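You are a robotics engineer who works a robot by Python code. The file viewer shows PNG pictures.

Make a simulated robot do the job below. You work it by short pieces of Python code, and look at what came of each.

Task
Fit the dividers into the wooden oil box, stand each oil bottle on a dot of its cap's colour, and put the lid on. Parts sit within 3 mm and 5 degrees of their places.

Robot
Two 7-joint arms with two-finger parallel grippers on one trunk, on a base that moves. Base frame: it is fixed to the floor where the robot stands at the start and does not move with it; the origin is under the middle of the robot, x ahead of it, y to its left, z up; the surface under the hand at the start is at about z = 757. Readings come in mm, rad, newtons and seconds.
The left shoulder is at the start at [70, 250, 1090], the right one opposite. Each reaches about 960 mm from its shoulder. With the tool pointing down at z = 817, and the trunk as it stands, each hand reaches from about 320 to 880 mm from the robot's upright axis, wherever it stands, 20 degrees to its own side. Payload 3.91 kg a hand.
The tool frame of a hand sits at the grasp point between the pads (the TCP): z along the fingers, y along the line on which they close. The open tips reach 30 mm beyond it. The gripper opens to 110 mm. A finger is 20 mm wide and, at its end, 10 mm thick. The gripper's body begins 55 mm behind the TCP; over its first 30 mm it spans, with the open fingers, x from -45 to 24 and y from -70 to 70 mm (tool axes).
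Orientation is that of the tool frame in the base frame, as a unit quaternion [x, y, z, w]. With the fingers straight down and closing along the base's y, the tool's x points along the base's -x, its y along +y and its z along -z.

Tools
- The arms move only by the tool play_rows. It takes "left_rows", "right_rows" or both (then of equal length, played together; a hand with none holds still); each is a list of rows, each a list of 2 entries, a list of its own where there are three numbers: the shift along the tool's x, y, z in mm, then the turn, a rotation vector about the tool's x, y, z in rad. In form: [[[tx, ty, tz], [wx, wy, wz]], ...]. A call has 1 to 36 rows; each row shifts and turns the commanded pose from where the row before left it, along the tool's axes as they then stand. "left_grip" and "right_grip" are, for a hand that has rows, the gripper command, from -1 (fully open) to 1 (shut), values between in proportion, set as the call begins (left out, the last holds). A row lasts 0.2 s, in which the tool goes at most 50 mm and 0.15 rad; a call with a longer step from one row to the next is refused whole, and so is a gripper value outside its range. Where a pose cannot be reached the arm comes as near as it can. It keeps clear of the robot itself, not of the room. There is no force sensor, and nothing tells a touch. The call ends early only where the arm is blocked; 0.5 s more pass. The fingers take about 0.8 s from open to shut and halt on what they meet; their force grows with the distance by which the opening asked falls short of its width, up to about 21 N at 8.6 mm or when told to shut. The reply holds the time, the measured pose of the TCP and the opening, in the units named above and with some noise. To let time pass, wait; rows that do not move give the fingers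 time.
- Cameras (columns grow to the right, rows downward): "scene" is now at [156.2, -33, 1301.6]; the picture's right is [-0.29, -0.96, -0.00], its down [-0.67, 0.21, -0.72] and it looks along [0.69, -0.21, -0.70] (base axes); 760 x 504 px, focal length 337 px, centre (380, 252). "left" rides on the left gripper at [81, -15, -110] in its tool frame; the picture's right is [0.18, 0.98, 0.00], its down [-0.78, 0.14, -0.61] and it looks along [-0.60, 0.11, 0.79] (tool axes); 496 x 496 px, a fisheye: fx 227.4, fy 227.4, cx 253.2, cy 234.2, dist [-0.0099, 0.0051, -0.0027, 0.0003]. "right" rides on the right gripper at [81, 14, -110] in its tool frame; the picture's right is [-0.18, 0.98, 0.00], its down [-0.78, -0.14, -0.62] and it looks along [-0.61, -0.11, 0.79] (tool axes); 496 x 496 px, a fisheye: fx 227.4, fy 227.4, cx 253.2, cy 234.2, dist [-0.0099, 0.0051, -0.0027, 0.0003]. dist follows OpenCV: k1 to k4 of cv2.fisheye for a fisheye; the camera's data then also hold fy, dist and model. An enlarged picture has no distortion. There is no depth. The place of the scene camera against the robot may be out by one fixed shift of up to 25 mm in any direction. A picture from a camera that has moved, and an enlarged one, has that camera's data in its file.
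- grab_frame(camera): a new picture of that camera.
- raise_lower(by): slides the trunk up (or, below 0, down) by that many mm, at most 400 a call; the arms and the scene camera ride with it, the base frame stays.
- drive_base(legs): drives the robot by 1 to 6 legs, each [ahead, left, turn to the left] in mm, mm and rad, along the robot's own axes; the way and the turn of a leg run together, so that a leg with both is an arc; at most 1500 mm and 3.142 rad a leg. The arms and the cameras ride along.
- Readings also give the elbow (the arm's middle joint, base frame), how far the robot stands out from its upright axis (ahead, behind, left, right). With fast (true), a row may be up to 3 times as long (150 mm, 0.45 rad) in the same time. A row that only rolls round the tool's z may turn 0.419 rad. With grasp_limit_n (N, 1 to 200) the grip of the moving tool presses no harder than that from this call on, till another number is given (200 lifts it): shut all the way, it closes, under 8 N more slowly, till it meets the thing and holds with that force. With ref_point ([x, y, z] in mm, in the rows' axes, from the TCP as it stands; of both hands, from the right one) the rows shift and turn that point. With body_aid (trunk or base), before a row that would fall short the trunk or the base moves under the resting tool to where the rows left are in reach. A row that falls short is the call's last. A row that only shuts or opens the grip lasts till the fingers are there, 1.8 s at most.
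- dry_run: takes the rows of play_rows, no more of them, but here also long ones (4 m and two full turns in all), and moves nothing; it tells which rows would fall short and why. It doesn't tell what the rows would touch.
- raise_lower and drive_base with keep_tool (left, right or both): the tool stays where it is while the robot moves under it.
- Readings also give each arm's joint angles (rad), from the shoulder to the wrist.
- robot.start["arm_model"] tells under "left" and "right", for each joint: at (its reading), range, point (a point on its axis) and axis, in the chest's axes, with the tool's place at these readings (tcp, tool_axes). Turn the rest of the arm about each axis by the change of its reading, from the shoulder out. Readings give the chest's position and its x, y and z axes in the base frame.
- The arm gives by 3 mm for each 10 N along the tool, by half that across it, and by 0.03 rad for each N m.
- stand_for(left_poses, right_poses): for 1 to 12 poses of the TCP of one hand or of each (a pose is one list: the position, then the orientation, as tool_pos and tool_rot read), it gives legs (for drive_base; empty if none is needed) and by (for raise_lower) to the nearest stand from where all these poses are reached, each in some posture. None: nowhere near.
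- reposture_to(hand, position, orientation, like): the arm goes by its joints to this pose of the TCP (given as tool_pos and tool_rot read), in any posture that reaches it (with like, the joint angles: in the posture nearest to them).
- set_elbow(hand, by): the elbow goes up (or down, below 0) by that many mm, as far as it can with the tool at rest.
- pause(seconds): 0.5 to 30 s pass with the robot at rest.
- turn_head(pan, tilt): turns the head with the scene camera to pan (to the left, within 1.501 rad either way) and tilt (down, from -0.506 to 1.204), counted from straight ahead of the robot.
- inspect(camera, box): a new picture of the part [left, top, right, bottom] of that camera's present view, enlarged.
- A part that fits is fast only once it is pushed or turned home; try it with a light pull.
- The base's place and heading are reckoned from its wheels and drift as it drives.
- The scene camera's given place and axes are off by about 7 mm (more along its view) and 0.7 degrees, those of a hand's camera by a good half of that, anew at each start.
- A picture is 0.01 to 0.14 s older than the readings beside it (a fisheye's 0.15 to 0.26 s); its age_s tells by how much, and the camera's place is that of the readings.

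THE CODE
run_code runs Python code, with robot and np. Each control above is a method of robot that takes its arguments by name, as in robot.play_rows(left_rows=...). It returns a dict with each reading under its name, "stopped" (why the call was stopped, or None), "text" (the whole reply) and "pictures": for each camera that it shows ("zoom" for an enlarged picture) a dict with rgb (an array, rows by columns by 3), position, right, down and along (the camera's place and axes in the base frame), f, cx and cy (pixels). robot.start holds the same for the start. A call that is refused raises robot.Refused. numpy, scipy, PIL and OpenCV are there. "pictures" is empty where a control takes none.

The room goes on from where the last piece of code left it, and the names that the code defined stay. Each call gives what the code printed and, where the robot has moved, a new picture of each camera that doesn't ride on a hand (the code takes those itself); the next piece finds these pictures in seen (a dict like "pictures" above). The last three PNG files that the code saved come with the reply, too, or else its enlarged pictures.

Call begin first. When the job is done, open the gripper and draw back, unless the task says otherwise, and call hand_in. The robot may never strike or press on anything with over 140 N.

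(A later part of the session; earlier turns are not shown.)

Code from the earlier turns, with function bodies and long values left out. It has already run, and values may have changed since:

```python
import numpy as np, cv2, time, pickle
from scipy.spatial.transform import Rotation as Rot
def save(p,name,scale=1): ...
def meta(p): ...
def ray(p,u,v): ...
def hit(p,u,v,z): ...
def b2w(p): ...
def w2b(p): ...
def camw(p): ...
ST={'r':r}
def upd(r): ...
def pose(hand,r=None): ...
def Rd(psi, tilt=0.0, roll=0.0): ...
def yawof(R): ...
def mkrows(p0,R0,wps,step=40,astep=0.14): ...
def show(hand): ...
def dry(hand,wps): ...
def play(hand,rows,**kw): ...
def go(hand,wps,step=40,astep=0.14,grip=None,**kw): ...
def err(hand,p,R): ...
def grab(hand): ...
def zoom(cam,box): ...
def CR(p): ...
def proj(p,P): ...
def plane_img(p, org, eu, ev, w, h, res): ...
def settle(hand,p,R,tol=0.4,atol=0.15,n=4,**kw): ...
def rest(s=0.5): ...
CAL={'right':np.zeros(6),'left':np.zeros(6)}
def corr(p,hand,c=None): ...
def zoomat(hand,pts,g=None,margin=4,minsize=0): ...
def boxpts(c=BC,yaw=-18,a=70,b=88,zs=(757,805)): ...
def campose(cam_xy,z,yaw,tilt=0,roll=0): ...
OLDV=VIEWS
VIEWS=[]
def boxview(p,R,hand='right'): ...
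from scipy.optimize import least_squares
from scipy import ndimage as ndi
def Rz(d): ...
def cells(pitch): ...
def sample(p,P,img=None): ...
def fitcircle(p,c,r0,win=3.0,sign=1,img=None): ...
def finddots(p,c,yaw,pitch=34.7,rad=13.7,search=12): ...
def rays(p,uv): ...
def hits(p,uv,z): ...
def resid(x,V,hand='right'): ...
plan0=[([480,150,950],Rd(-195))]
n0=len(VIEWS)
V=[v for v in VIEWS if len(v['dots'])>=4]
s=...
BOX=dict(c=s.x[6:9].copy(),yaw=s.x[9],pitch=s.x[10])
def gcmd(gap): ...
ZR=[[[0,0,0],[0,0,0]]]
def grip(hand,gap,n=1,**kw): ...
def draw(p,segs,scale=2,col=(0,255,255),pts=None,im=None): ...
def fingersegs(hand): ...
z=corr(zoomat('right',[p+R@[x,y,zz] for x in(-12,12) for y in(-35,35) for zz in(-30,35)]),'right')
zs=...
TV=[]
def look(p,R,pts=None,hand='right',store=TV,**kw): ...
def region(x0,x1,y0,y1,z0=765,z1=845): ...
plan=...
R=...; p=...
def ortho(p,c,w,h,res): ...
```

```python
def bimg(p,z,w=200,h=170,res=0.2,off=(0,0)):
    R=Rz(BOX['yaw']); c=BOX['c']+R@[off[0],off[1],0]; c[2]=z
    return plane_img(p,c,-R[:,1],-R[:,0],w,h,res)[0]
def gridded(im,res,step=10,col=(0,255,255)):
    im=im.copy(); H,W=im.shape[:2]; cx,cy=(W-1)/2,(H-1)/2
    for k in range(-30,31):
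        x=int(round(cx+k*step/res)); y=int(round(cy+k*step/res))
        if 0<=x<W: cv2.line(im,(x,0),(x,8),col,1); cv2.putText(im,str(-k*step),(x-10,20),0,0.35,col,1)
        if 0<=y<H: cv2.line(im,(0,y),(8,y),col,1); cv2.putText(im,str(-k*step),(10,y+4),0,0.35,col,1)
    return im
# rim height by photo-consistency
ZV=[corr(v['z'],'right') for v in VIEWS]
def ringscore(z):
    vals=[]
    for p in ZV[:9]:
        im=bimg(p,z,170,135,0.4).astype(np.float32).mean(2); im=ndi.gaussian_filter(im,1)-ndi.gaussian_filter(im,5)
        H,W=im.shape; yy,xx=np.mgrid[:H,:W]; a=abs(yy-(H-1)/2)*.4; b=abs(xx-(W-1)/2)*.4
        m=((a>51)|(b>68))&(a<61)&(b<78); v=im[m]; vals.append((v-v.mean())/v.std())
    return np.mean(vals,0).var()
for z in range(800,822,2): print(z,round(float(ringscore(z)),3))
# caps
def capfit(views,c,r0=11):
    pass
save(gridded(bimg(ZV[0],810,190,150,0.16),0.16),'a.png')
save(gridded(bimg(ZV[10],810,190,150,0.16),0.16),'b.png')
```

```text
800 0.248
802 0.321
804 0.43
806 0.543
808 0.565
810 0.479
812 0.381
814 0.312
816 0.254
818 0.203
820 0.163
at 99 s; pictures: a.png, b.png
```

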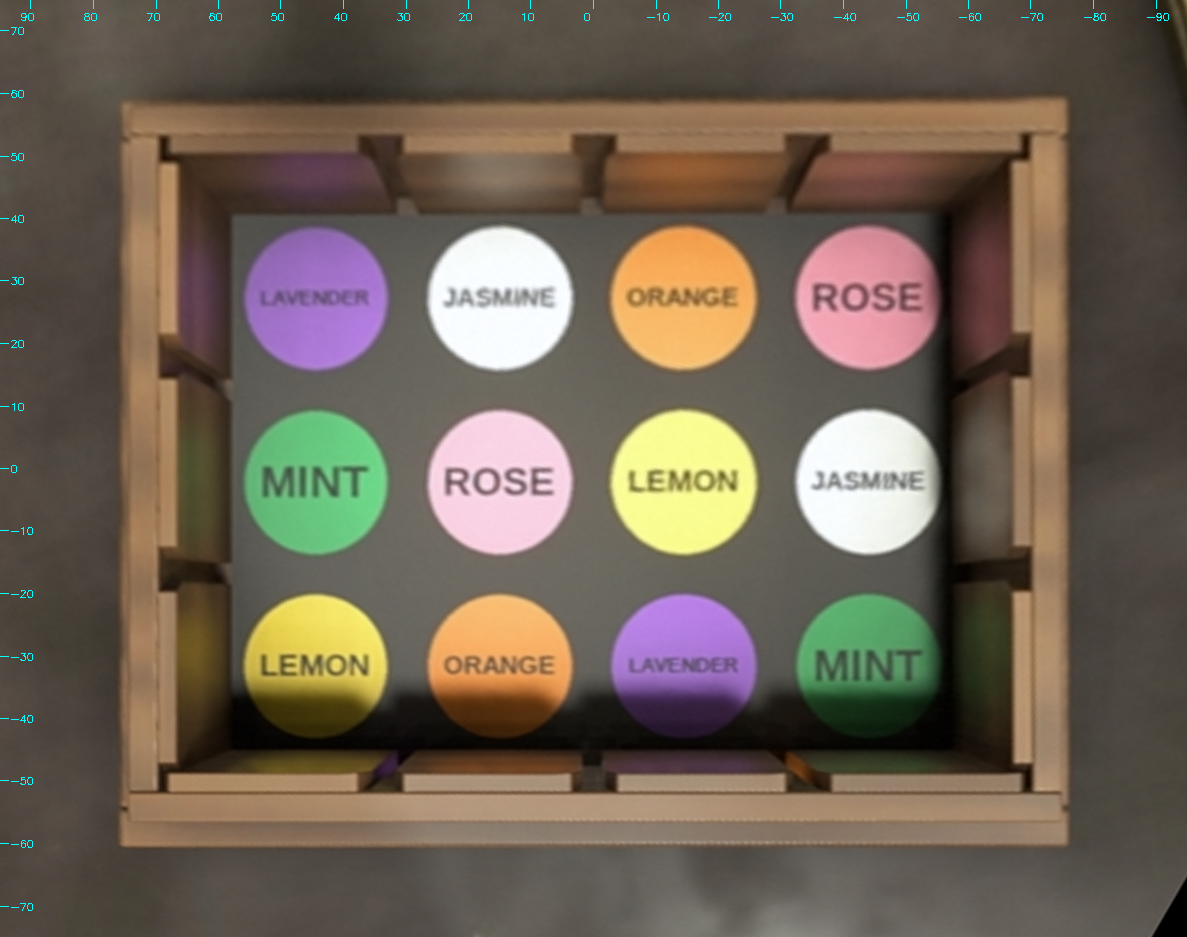

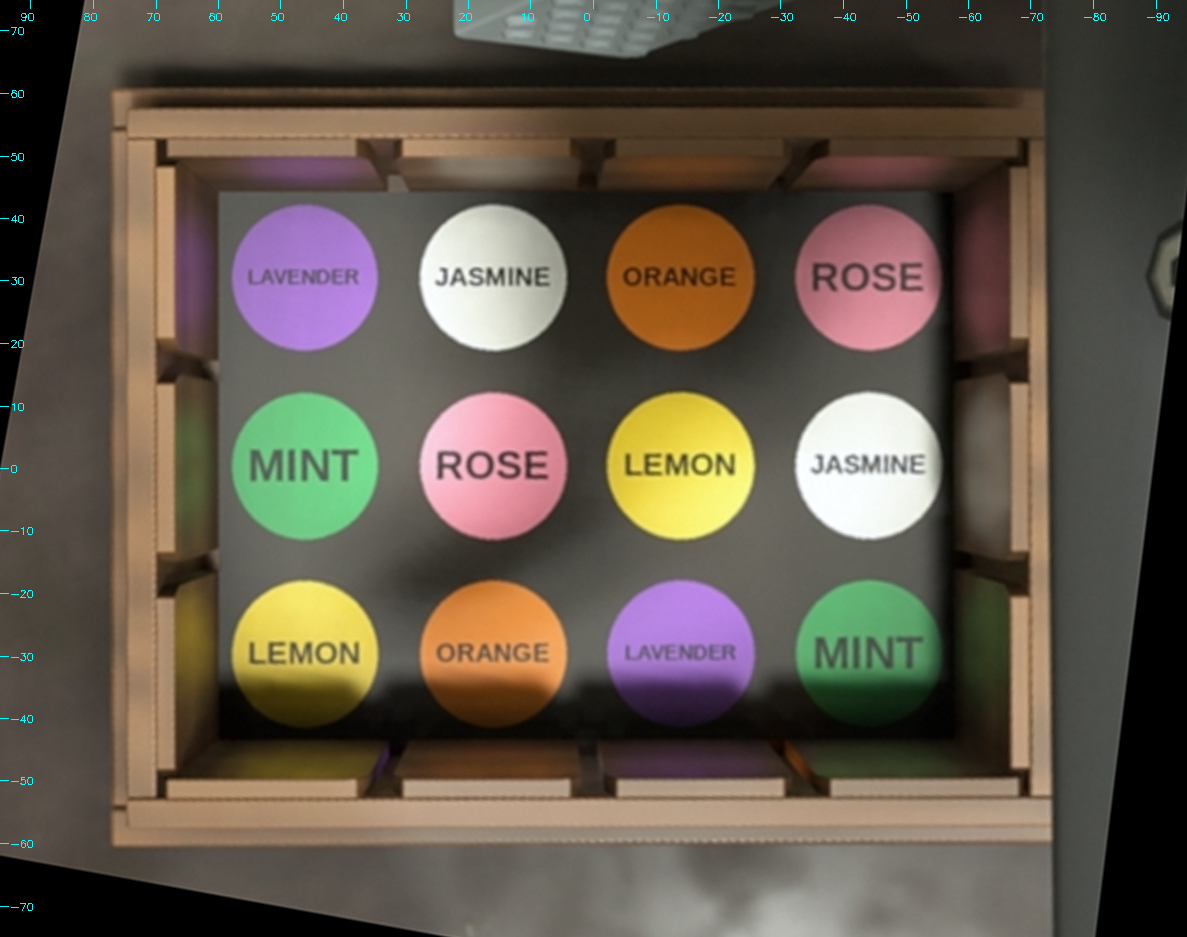

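```python
BOX['rim']=807.4
go('right',[([650,-130,960],Rd(-135))],grip=gcmd(20))
DV=[]
reg=region(485,502,-50,-205,763,808)
for cam,z,t in [((494,-128),900,10),((420,-128),890,10),((560,-128),900,10)]:
    p,R=campose(cam,z,-90,t); look(p,R,[reg],store=DV)
ims=[gridded(ortho(v['z'][0],[494,-128,806],170,40,0.14),0.14) for v in DV]
save(np.vstack(ims),'a.png')
ims=[gridded(plane_img(v['z'][0],[494,-128,785],[0,-1,0],[0,0,-1],170,70,0.14)[0],0.14) for v in DV[1:]]
save(np.vstack(ims),'b.png')
```

```text
right p [ 482.4 -189.5  898.9] yaw -90.17 z [ 0.001  0.176 -0.984] gap 20.1 q [ 1.84  0.91 -1.91  2.13 -1.43  1.22 -0.4 ] elb [ 326. -554. 1155.] t 103.6 
right p [ 405.2 -190.2  890.6] yaw -89.75 z [-0.002  0.173 -0.985] gap 20.1 q [ 1.85  0.98 -1.93  2.35 -1.51  1.2  -0.24] elb [ 302. -572. 1152.] t 105.0 
right p [ 544.7 -188.2  898.3] yaw -90.23 z [ 0.002  0.173 -0.985] gap 20.1 q [ 1.81  0.83 -1.89  1.93 -1.38  1.23 -0.52] elb [ 347. -529. 1154.] t 107.1
at 107 s; pictures: scene, a.png, b.png
```

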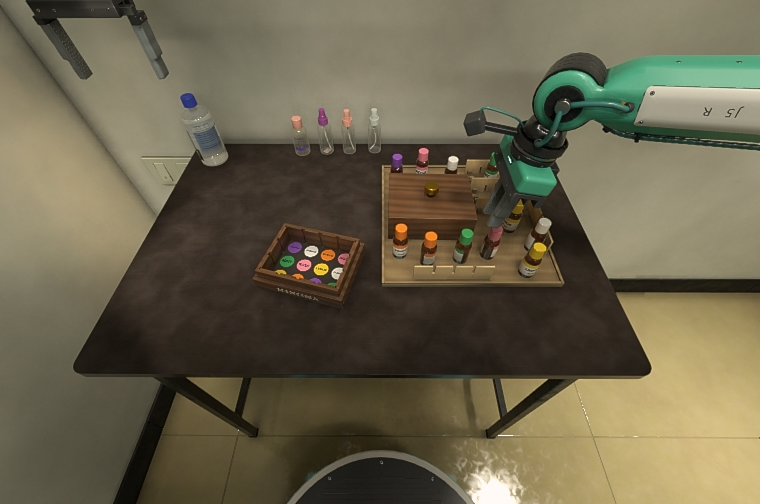

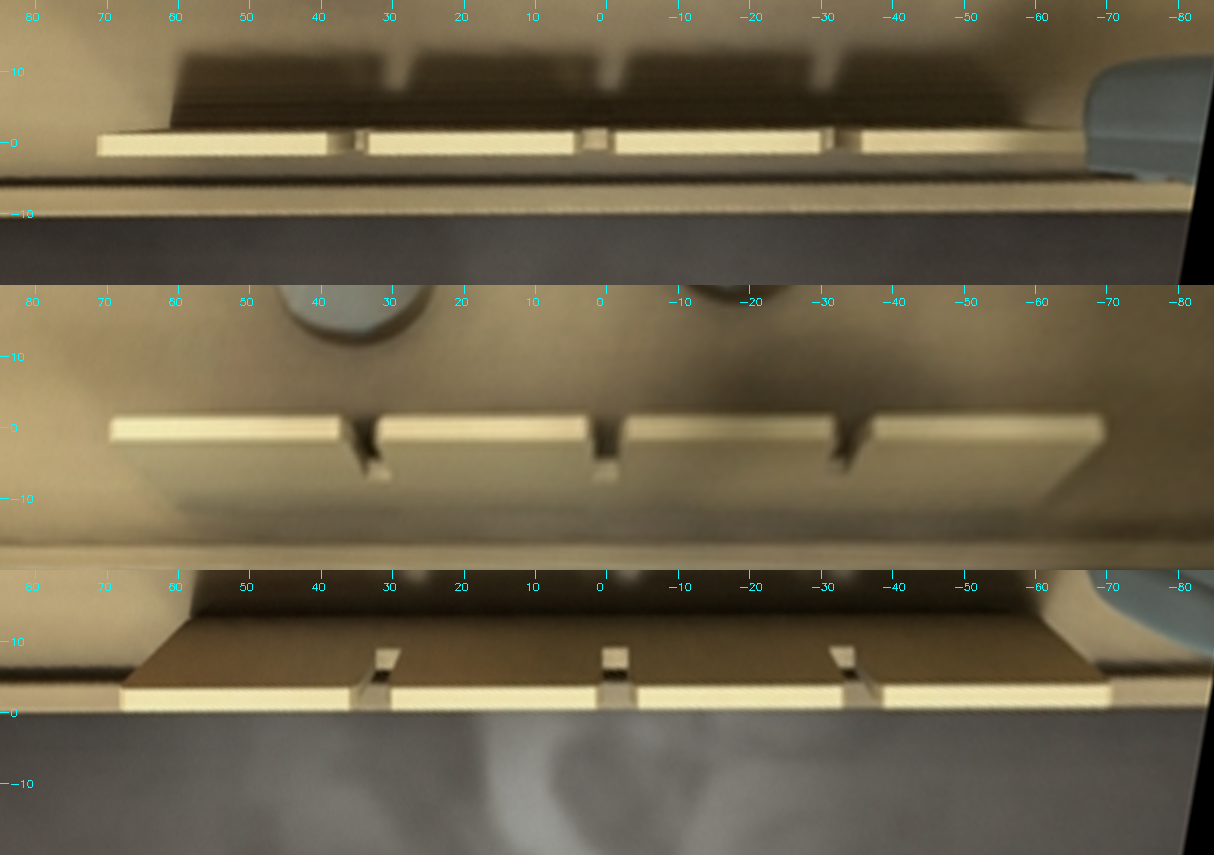

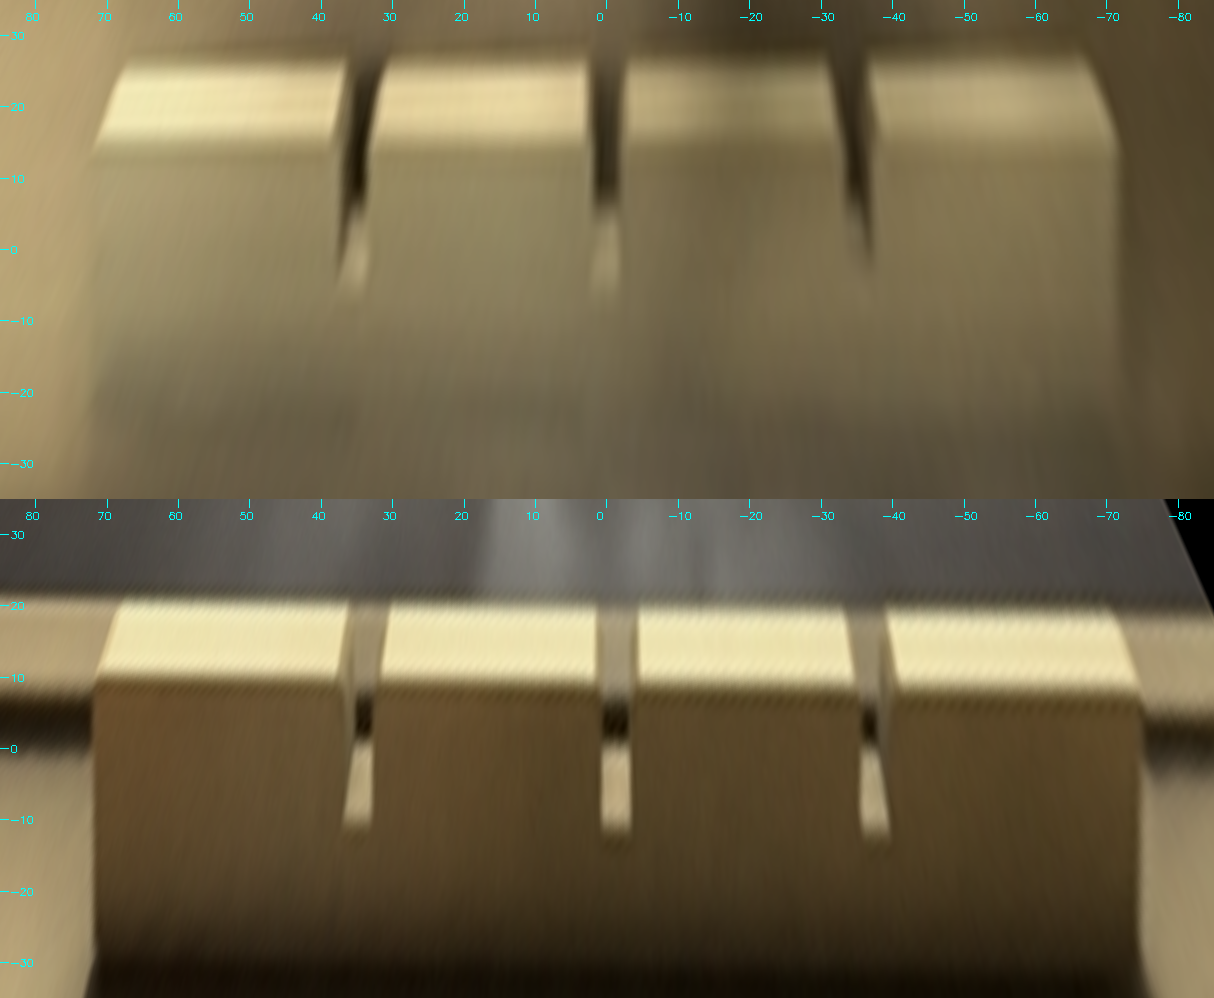

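```python
Ms=[v['pose'][1].T@CR(v['g']) for v in VIEWS+OLDV]; ts=[v['pose'][1].T@(v['g']['position']-v['pose'][0]) for v in VIEWS+OLDV]
NOM={'right':(Rot.from_matrix(np.array(Ms)).mean().as_matrix(),np.mean(ts,0))}
print(NOM['right'],np.std(ts,0))
def toolcam(p,hand):
    # raw picture -> calibrated camera in the tool frame
    M,t=NOM[hand]; q=dict(p); q['position']=t.copy(); q['right'],q['down'],q['along']=M[:,0],M[:,1],M[:,2]
    return corr(q,hand)
def tzoom(hand,ptsT,margin=3):
    g=grab(hand); gt=toolcam(g,hand); uv=proj(gt,np.asarray(ptsT,float).reshape(-1,3)); lo=uv.min(0)-margin; hi=uv.max(0)+margin
    c=(lo+hi)/2; s_=min((hi-lo).max()/2,247); c=np.clip(c,s_,496-s_)
    z=zoom(hand,[c[0]-s_,c[1]-s_,c[0]+s_,c[1]+s_]); return toolcam(z,hand),corr(z,hand)
print(toolcam(VIEWS[0]['g'],'right')['position'])
G1=np.array([494.5,-128,813.5]); R1=Rd(-90)
go('right',[([494.5,-128,890],R1),(G1+[0,0,35],R1,20)],grip=gcmd(16))
print(settle('right',G1+[0,0,35],R1)); rest(); show('right')
zt,zw=tzoom('right',[[x,y,z] for x in(-75,75) for y in(-15,15) for z in(30,60)])
save(draw(zt,[[[-69.5,-1.5,43],[69.5,-1.5,43],[69.5,1.5,43],[-69.5,1.5,43],[-69.5,-1.5,43]]]),'a.png')
save(gridded(plane_img(zt,[0,0,43],[-1,0,0],[0,-1,0],170,50,0.14)[0],0.14),'b.png')
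```

```text
(array([[-0.178, -0.775, -0.606],
       [ 0.984, -0.141, -0.11 ],
       [ 0.   , -0.616,  0.788]]), array([  80.83 ,   14.771, -110.534])) [0.866 0.853 0.783]
[  82.423   19.706 -115.749]
(array([ 1.021,  1.391, -2.6  ]), array([-0.138,  0.216,  0.525]))
right p [ 495.6 -127.   845.9] yaw -89.53 z [-0.003 -0.001 -1.   ] gap 16.1 q [ 1.79  0.62 -1.98  2.03 -1.53  1.25 -0.22] elb [ 398. -468. 1156.] t 110.9
at 111 s; pictures: scene, a.png, b.png
```

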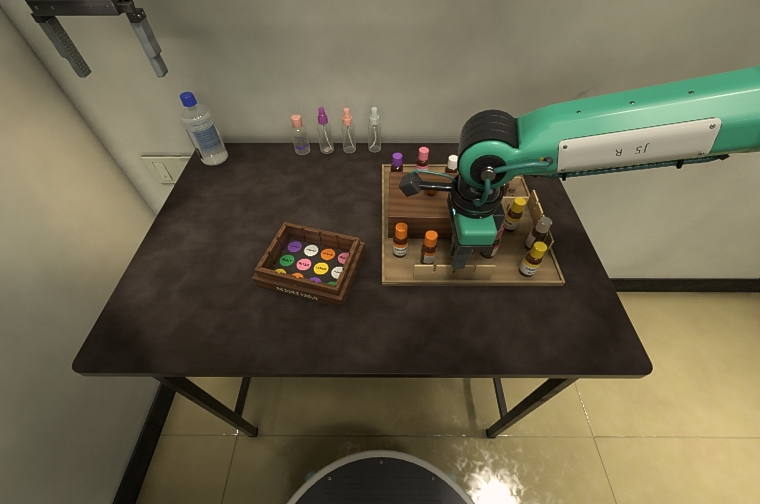

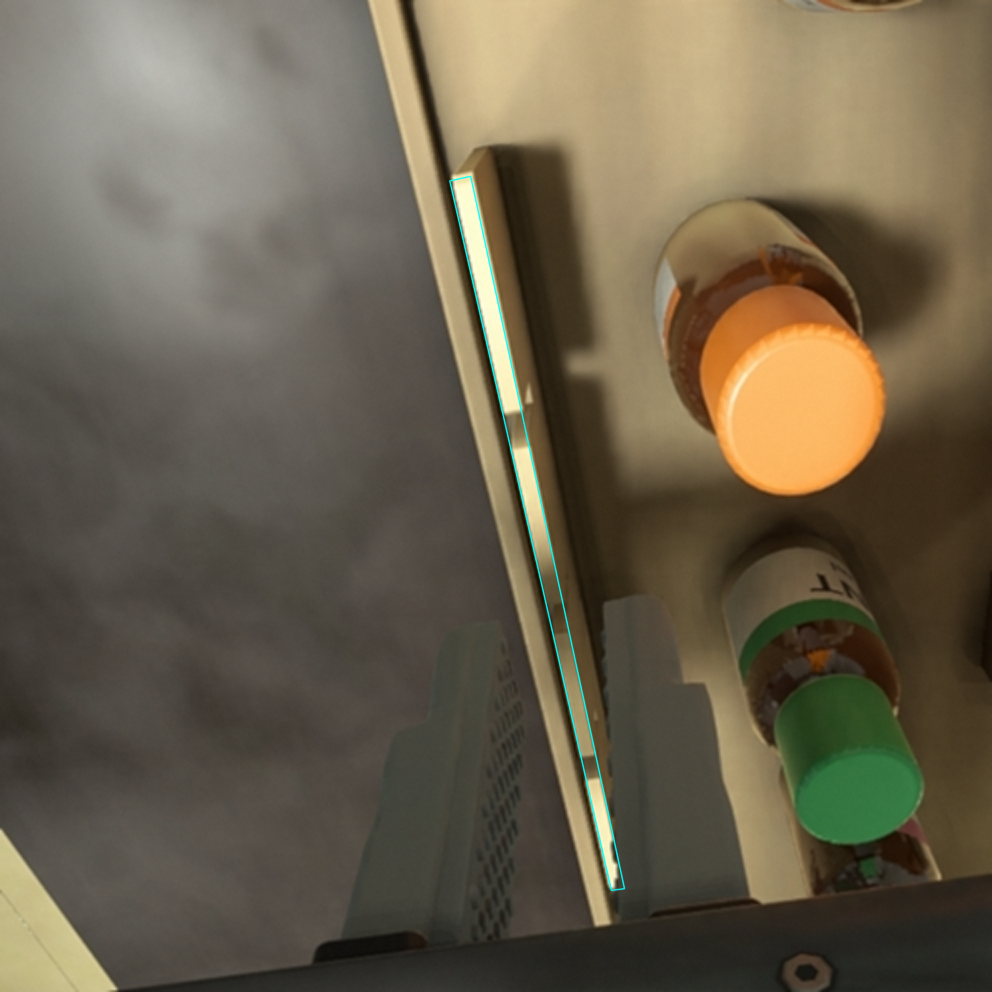

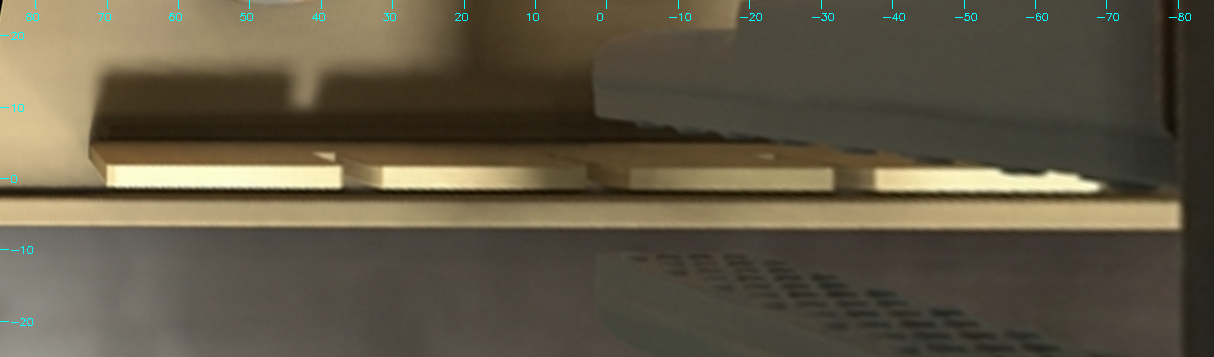

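```python
print(np.std([np.degrees(Rot.from_matrix(NOM['right'][0].T@M).as_rotvec()) for M in Ms],0))
def viatool(v,wt=1.0):
    q=dict(v['z']); p,R=v['pose']; M,t=NOM['right']
    q['position']=wt*(p+R@t)+(1-wt)*q['position']
    C=CR(q); C=C@Rot.from_rotvec(wt*Rot.from_matrix(C.T@R@M).as_rotvec()).as_matrix()
    q['right'],q['down'],q['along']=C.T; return dict(v,z=q)
for wt in (0,0.5,1):
    V2=[viatool(v,wt) for v in V]
    s2=least_squares(lambda x:np.concatenate([o.ravel() for o in resid(x,V2)]),s.x,x_scale=[1,1,1,.005,.005,.005,1,1,1,.3,.1],loss='soft_l1',f_scale=0.5)
    print(wt,s2.x.round(3),np.array([o.mean(0) for o in resid(s2.x,V2)]).std(0))
for v,t_ in zip(VIEWS,ts): print((v['pose'][1]@(t_-NOM['right'][1])).round(1),end=' ')
print()
def campose_tool(g,hand):
    M,t=NOM[hand]; R=CR(g)@M.T; return g['position']-R@t,R
for i in range(3):
    rest(); g=grab('right'); p,R=campose_tool(g,'right'); print(p,yawof(R),R[:,2]); show('right')
```

```text
[0.066 0.076 0.062]
0 [  4.571   1.28   -5.618   0.003  -0.002   0.001 518.991 131.373 767.793 -15.245  34.612] [0.686 0.404]
0.5 [  3.328   0.452  -5.744   0.001   0.      0.006 519.074 131.461 766.072 -15.405  34.796] [0.526 0.344]
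1 [  1.896  -0.296  -5.977  -0.001   0.003   0.012 519.147 131.589 764.452 -15.595  35.012] [0.518 0.636]
[ 0.5  0.  -0.6] [-0.1 -1.5 -0.4] [ 0.2 -0.1  0.5] [ 0.8 -0.8  2.3] [-0.4  0.7  0.1] [-0.   0.1 -0.2] [ 0.6 -0.7 -0.6] [-0.6 -1.6 -0.4] [ 0.2  0.7 -0.4] [-0.5 -0.8  1.3] [-1.3  0.9  0.1] [ 0.2 -0.6 -0.8] [-1.3 -0.5 -1.3] [-0.8  1.3 -0.5] [-1.1  0.1 -0.4] [ 0.4  0.7 -0.7] [ 1.7  0.3 -0.2] [-1.6  0.7 -0.4] 
[ 493.785 -126.72   847.354] -89.51108214096443 [-0.002 -0.003 -1.   ]
right p [ 495.2 -127.3  847.2] yaw -89.53 z [-0.004 -0.002 -1.   ] gap 16.1 q [ 1.79  0.62 -1.98  2.03 -1.53  1.25 -0.22] elb [ 398. -468. 1156.] t 111.4 
[ 493.828 -126.804  847.451] -89.51217500559001 [-0.002 -0.003 -1.   ]
right p [ 495.2 -127.3  847.2] yaw -89.53 z [-0.004 -0.002 -1.   ] gap 16.1 q [ 1.79  0.62 -1.98  2.03 -1.53  1.25 -0.22] elb [ 398. -468. 1156.] t 111.9 
[ 493.785 -126.72   847.454] -89.51108214096443 [-0.002 -0.003 -1.   ]
right p [ 495.3 -127.3  847.2] yaw -89.53 z [-0.004 -0.002 -1.   ] gap 16.1 q [ 1.79  0.62 -1.98  2.03 -1.53  1.25 -0.22] elb [ 398. -468. 1156.] t 112.4
at 112 s; pictures: scene
```

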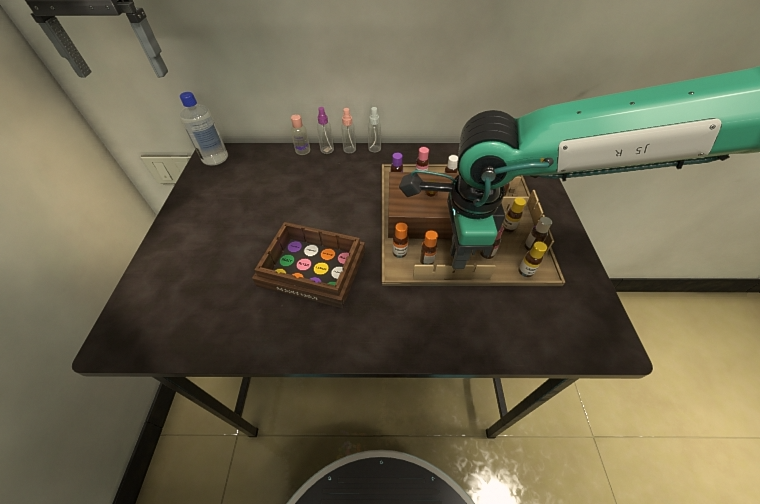

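```python
V2=[viatool(v,0.5) for v in V]
s2=least_squares(lambda x:np.concatenate([o.ravel() for o in resid(x,V2)]+[x[:3]*0.15,x[3:6]/0.005*0.5]),s.x,x_scale=[1,1,1,.005,.005,.005,1,1,1,.3,.1],loss='soft_l1',f_scale=0.7)
print(s2.x.round(4).tolist())
CAL['right']=s2.x[:6].copy(); BOX.update(c=s2.x[6:9].copy(),yaw=s2.x[9],pitch=s2.x[10]); BOX['rim']=BOX['c'][2]+39.8
print(toolcam(VIEWS[0]['g'],'right')['position'])
def bestpose(hand,g):
    p1,R1_=campose_tool(g,hand); p2,R2_=pose(hand)
    return (p1+p2)/2, Rot.from_matrix(np.array([R1_,R2_])).mean(weights=[2,1]).as_matrix()
def t2w(zt,p,R):
    q=dict(zt); q['position']=p+R@zt['position']
    for k in('right','down','along'): q[k]=R@zt[k]
    return q
def shot(hand,ptsT=None,ptsW=None,margin=3):
    g=grab(hand); p,R=bestpose(hand,g); gt=toolcam(g,hand); pts=[]
    if ptsT is not None: pts+=list(np.asarray(ptsT,float).reshape(-1,3))
    if ptsW is not None: pts+=list((np.asarray(ptsW,float).reshape(-1,3)-p)@R)
    uv=proj(gt,np.array(pts)); lo=uv.min(0)-margin; hi=uv.max(0)+margin
    c=(lo+hi)/2; s_=min((hi-lo).max()/2,247); c=np.clip(c,s_,496-s_)
    zt=toolcam(zoom(hand,[c[0]-s_,c[1]-s_,c[0]+s_,c[1]+s_]),hand)
    return dict(t=zt,w=t2w(zt,p,R),p=p,R=R,gt=gt,gw=t2w(gt,p,R))
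def rel(hand,d,rot=(0,0,0),step=10,n=None,**kw):
    # d in work frame, rot = rotation vector in deg, work frame
    p,R=pose(hand); R1_=Rot.from_rotvec(np.radians(rot)).as_matrix()@R
    return go(hand,[(p+np.asarray(d,float),R1_)],step=step,**kw)
rel('right',[0,0,-35],rot=(0,0,-0.3),step=9); show('right')
a=shot('right',[[x,y,z] for x in(-15,75) for y in(-15,15) for z in(0,50)])
grip('right',0,n=2); rest(); show('right')
b=shot('right',[[x,y,z] for x in(-15,75) for y in(-15,15) for z in(0,50)])
save(np.hstack([a['t']['rgb'],b['t']['rgb']]),'a.png',1.4)
```

```text
[3.3304, 0.3173, -5.8272, 0.0007, 0.0002, 0.006, 519.0519, 131.4451, 765.7352, -15.4051, 34.8434]
[  83.518   18.644 -115.322]
right p [ 493.9 -128.4  813.2] yaw -90.04 z [ 0.001 -0.005 -1.   ] gap 16.1 q [ 1.74  0.6  -2.02  2.01 -1.6   1.2  -0.19] elb [ 404. -463. 1140.] t 113.6 
right p [ 493.7 -128.7  813.6] yaw -90.04 z [ 0.001 -0.005 -1.   ] gap 2.3 q [ 1.74  0.61 -2.02  2.01 -1.6   1.2  -0.19] elb [ 404. -463. 1140.] t 114.9
at 115 s; pictures: scene, a.png
```

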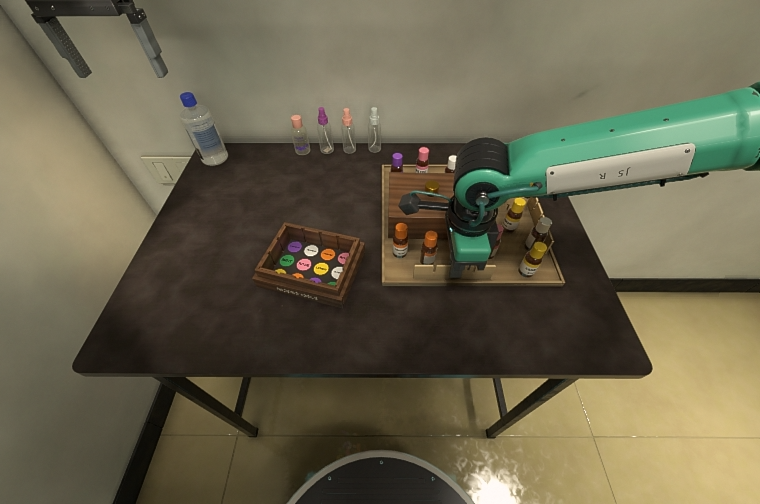

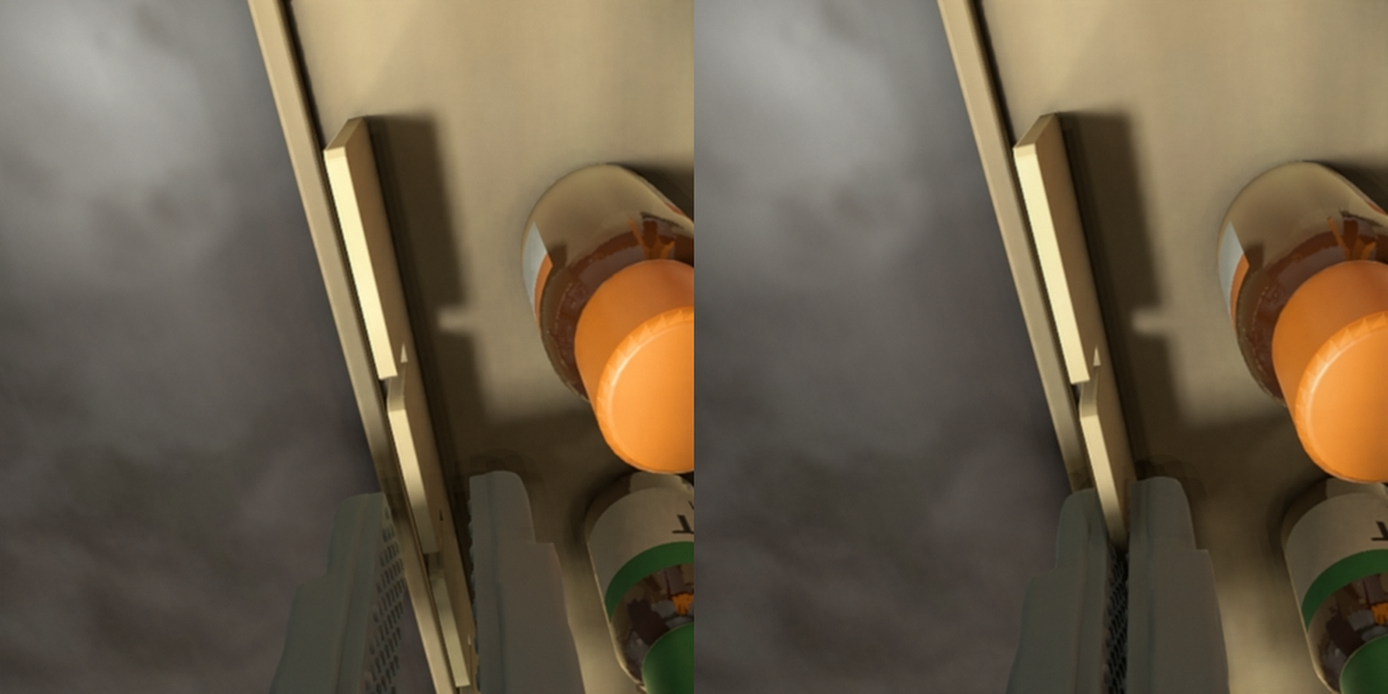

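```python
def bx(a,b,z): 
    p=BOX['c']+Rz(BOX['yaw'])@[a,b,0]; p[2]=z; return p
rel('right',[0,0,25],step=6); rel('right',[0,0,65],step=25)
Rb=Rd(BOX['yaw']-90); PT=BOX['pitch']
go('right',[(bx(PT/2,0,903),Rb),(bx(PT/2,0,872),Rb,15)],step=35); rest(); show('right')
def boxcorners(): return [bx(a,b,z) for a in(-58,58) for b in(-75,75) for z in(BOX['c'][2],BOX['rim'])]
a=shot('right',ptsW=boxcorners())
b=shot('right',[[x,y,z] for x in(5,80) for y in(-10,10) for z in(5,65)])
save(a['t'],'a.png',2); save(b['t'],'b.png',2)
```

```text
right p [536.3 127.  874.2] yaw -105.12 z [ 0.003  0.    -1.   ] gap 2.3 q [ 1.75 -0.01 -1.86  1.48 -1.37  1.3   0.13] elb [ 461. -226. 1160.] t 120.6
at 121 s; pictures: scene, a.png, b.png
```

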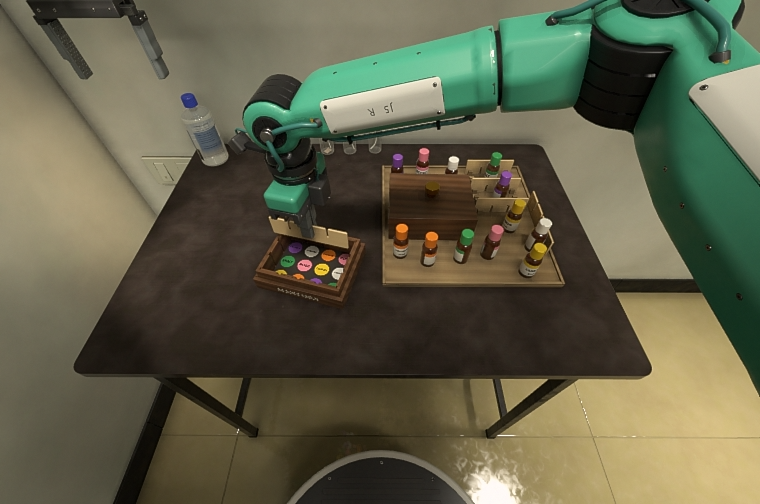

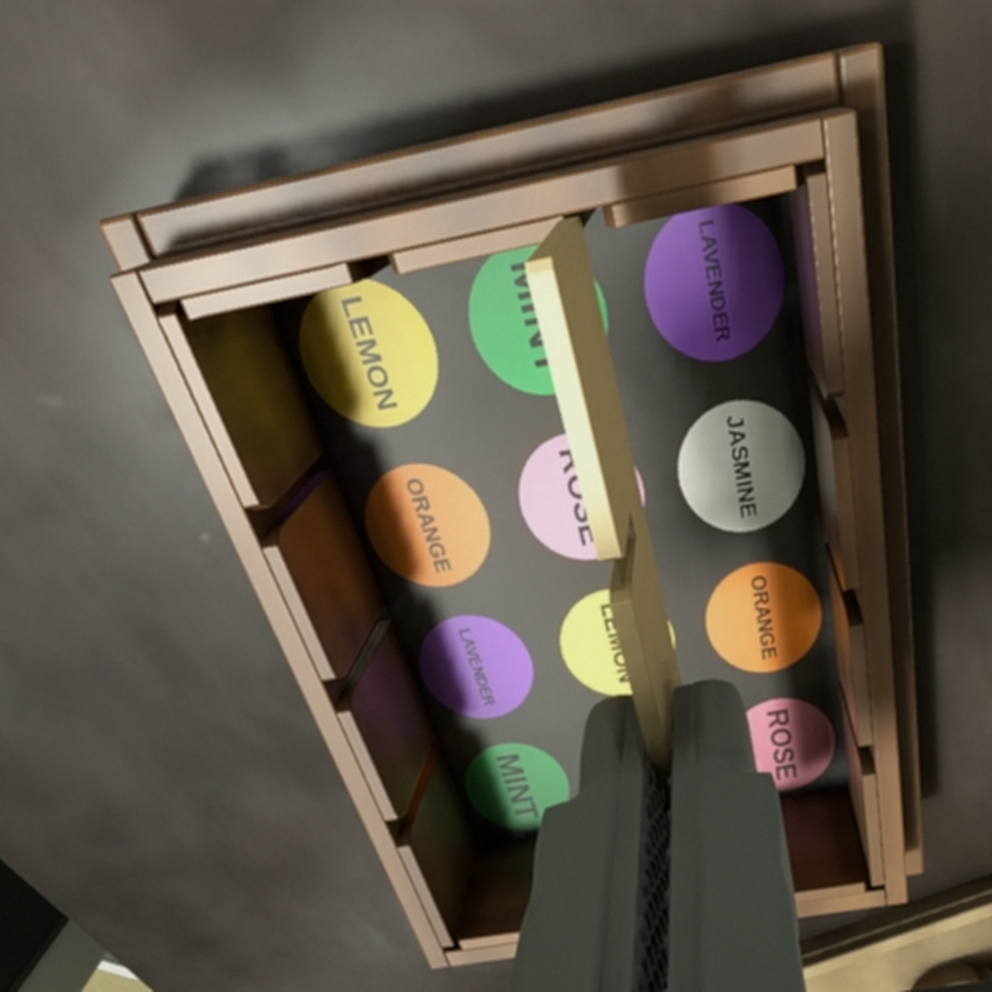

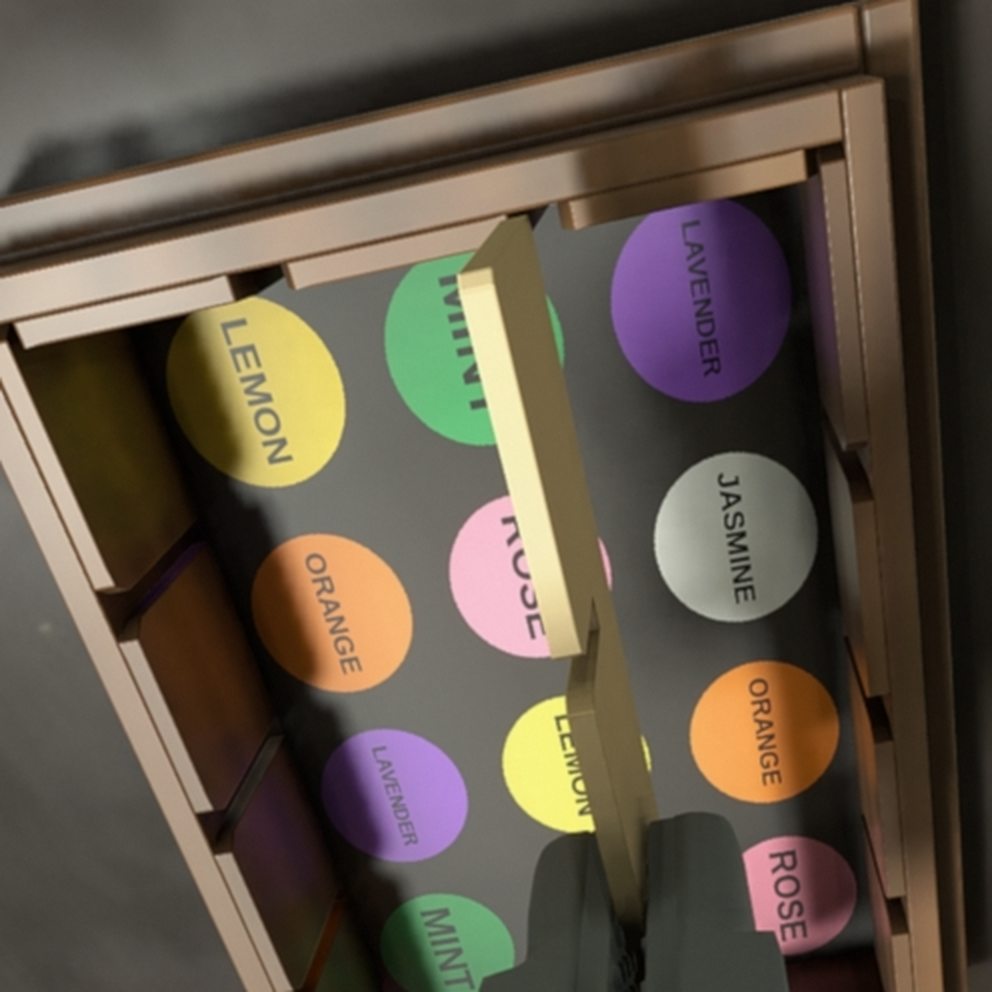

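```python
def boxfit(sh,full=False,verbose=True):
    """pose of the box from the dots, in this shot's work frame; returns dict"""
    d=finddots(sh['w'],BOX['c'],BOX['yaw'],PT,13.55); ks=list(d); uv=np.array([d[k][0] for k in ks])
    def f(x):
        R=Rot.from_rotvec([x[4],x[5],0]).as_matrix()@Rz(x[3])
        P=x[:3]+cells(PT)[ks]@R.T
        return np.r_[(proj(sh['w'],P)-uv).ravel()/0.3,x[4:6]/(0.05 if full else 0.002)]
    s_=least_squares(f,[*BOX['c'],BOX['yaw'],0,0],x_scale=[1,1,1,.5,.005,.005],loss='soft_l1')
    x=s_.x; R=Rot.from_rotvec([x[4],x[5],0]).as_matrix()@Rz(x[3])
    if verbose: print('box n',len(ks),x[:4].round(2),'tilt',np.degrees(x[4:]).round(2),'rms px',round(0.3*np.sqrt(np.mean(s_.fun[:-2]**2)),2))
    return dict(c=x[:3],R=R,yaw=x[3],tp=R.T@(sh['p']-x[:3]),tR=R.T@sh['R'])
for sh in (a,b):
    bf=boxfit(sh); print('tool in box',bf['tp'],yawof(bf['tR']),bf['tR'][:,2]); boxfit(sh,True)
im1=gridded(plane_img(b['t'],[40,0,10],[-1,0,0],[0,-1,0],80,16,0.07)[0],0.07,5)
im2=gridded(plane_img(b['t'],[40,0,49.5],[-1,0,0],[0,-1,0],80,16,0.07)[0],0.07,5)
w=a['w']; bf=boxfit(a)
im3=gridded(plane_img(w,bf['c']+bf['R']@[0,0,39.8],-bf['R'][:,1],-bf['R'][:,0],165,125,0.145)[0],0.145)
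save(np.vstack([im1,im2]),'a.png'); save(im3,'b.png')
```

```text
box n 11 [519.44 132.08 766.   -15.4 ] tilt [0.09 0.01] rms px 0.11
tool in box [ 16.971   0.349 107.827] -89.70117171022866 [ 0.003 -0.001 -1.   ]
box n 11 [519.47 132.11 766.13 -15.44] tilt [0.36 0.07] rms px 0.07
box n 10 [519.44 132.04 766.09 -15.39] tilt [0.12 0.02] rms px 0.13
tool in box [ 16.934   0.423 107.741] -89.70932369028615 [ 0.003 -0.001 -1.   ]
box n 10 [519.47 132.06 766.17 -15.42] tilt [0.33 0.02] rms px 0.1
box n 11 [519.44 132.08 766.   -15.4 ] tilt [0.09 0.01] rms px 0.11
at 121 s; pictures: a.png, b.png
```

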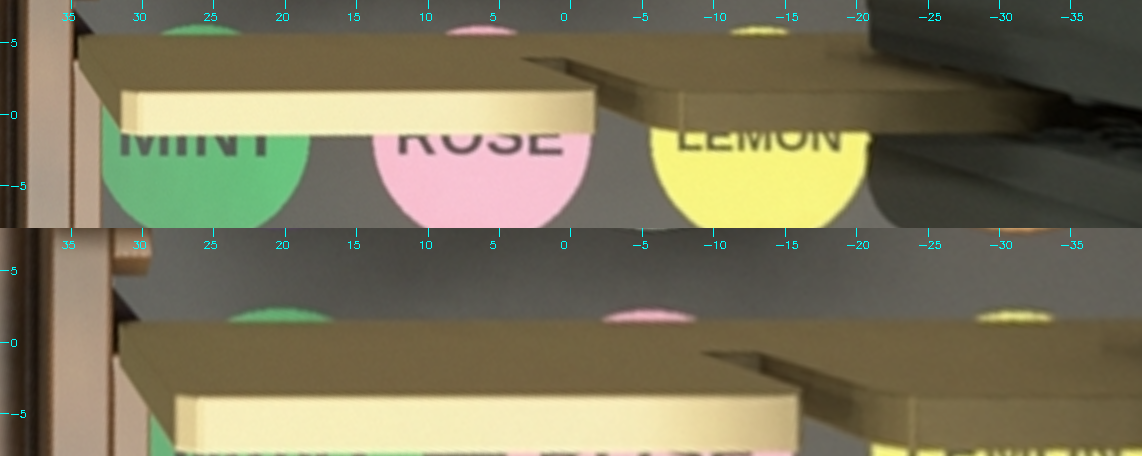

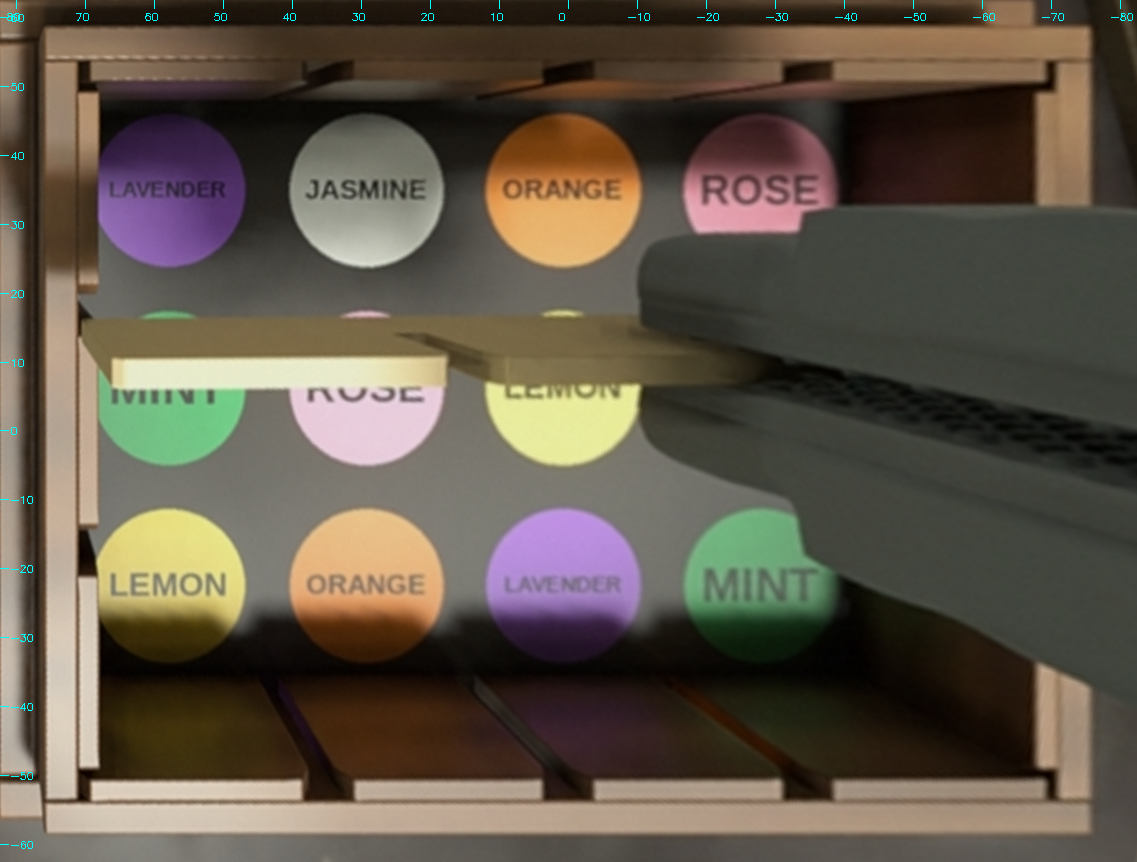

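```python
def szoom(pts,minsize=0,margin=3):
    g=camw(robot.grab_frame(camera='scene')['pictures']['scene'])
    uv=proj(g,np.asarray(pts,float).reshape(-1,3)); lo=uv.min(0)-margin; hi=uv.max(0)+margin; c=(lo+hi)/2
    w_=max(hi[0]-lo[0],(hi[1]-lo[1])*760/504,minsize)/2; h_=w_*504/760
    return zoom('scene',[c[0]-w_,c[1]-h_,c[0]+w_,c[1]+h_])
zs=szoom([bx(17,b_,z) for b_ in(-80,80) for z in(790,870)],minsize=126); save(zs,'a.png',1.8)
c=shot('right',[[x,y,z] for x in(62,78) for y in(-6,8) for z in(5,65)]); save(c['t'],'b.png',2)
```

```text
at 121 s; pictures: a.png, b.png
```

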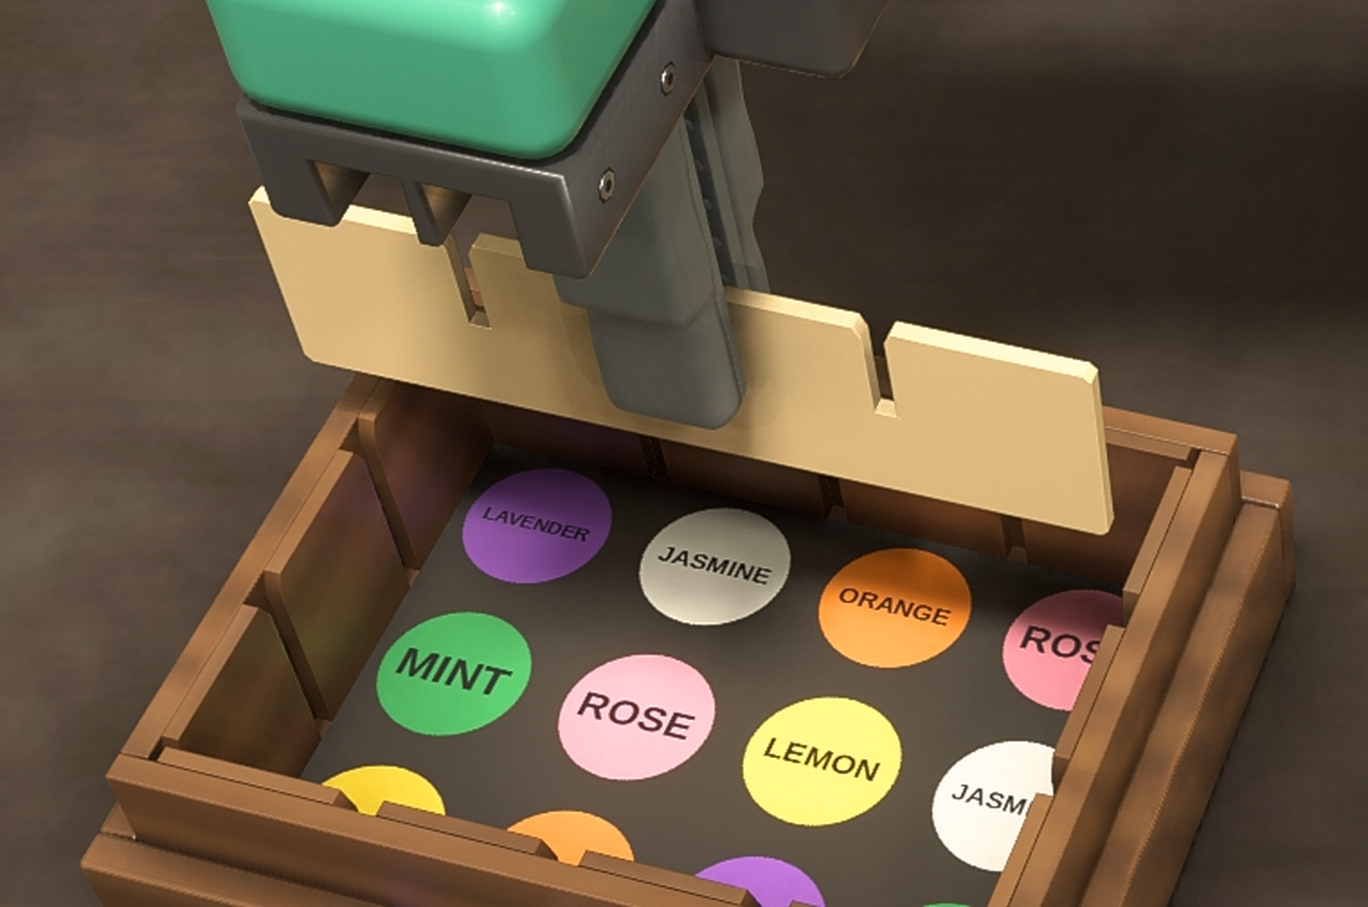

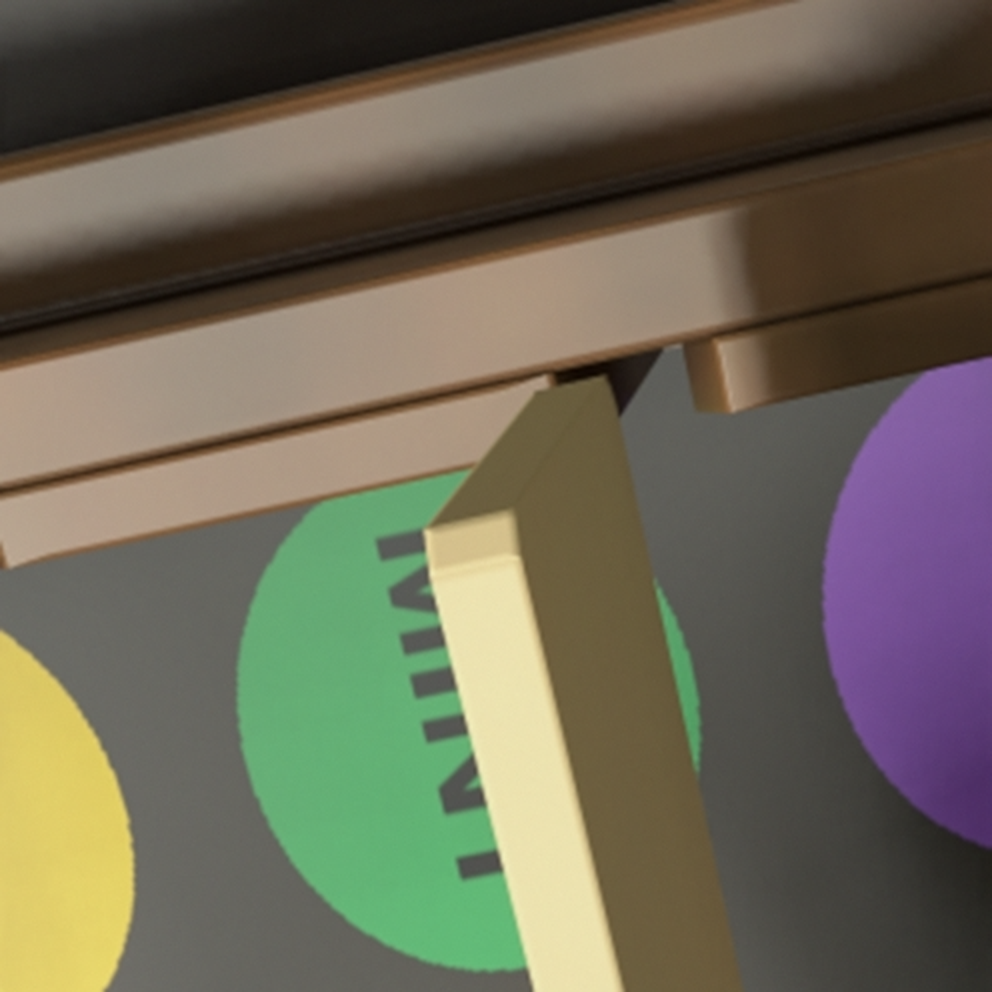

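```python
def boxshot(verbose=True):
    sh=shot('right',ptsW=boxcorners()); bf=boxfit(sh,verbose=verbose)
    if verbose: print('tool in box',bf['tp'].round(2),'yaw %.2f'%yawof(bf['tR']),bf['tR'][:,2])
    return sh,bf
def relb(d,dyaw=0,rot=None,**kw):
    R=Rz(BOX['yaw']); rv=np.array([0,0,dyaw],float) if rot is None else R@np.asarray(rot,float)
    return rel('right',R@np.asarray(d,float),rot=rv,**kw)
def tobox(bf,pt): return bf['tp']+np.asarray(pt,float)@bf['tR'].T
DIV=np.array([[71.6,0.2,48],[-69.4,0.2,48]])
relb([0.1,-1.5,-16],-0.3,step=6); rest(); show('right')
sh,bf=boxshot(); print(tobox(bf,DIV))
zs=szoom([bx(17,b_,z) for b_ in(-80,80) for z in(790,850)],minsize=126); save(zs,'a.png',1.8)
c=shot('right',[[x,y,z] for x in(62,78) for y in(-6,8) for z in(5,65)]); save(c['t'],'b.png',1.5)
```

```text
right p [535.6 125.6 856.1] yaw -105.59 z [ 0.  0. -1.] gap 2.3 q [ 1.73 -0.01 -1.88  1.48 -1.38  1.28  0.14] elb [ 465. -228. 1150.] t 122.5 
box n 9 [519.45 131.74 765.38 -15.32] tilt [0.1 0. ] rms px 0.12
tool in box [17.47 -1.37 91.56] yaw -90.21 [ 0.001 -0.002 -1.   ]
[[ 17.986  70.143  43.433]
 [ 17.46  -70.856  43.675]]
at 123 s; pictures: scene, a.png, b.png
```

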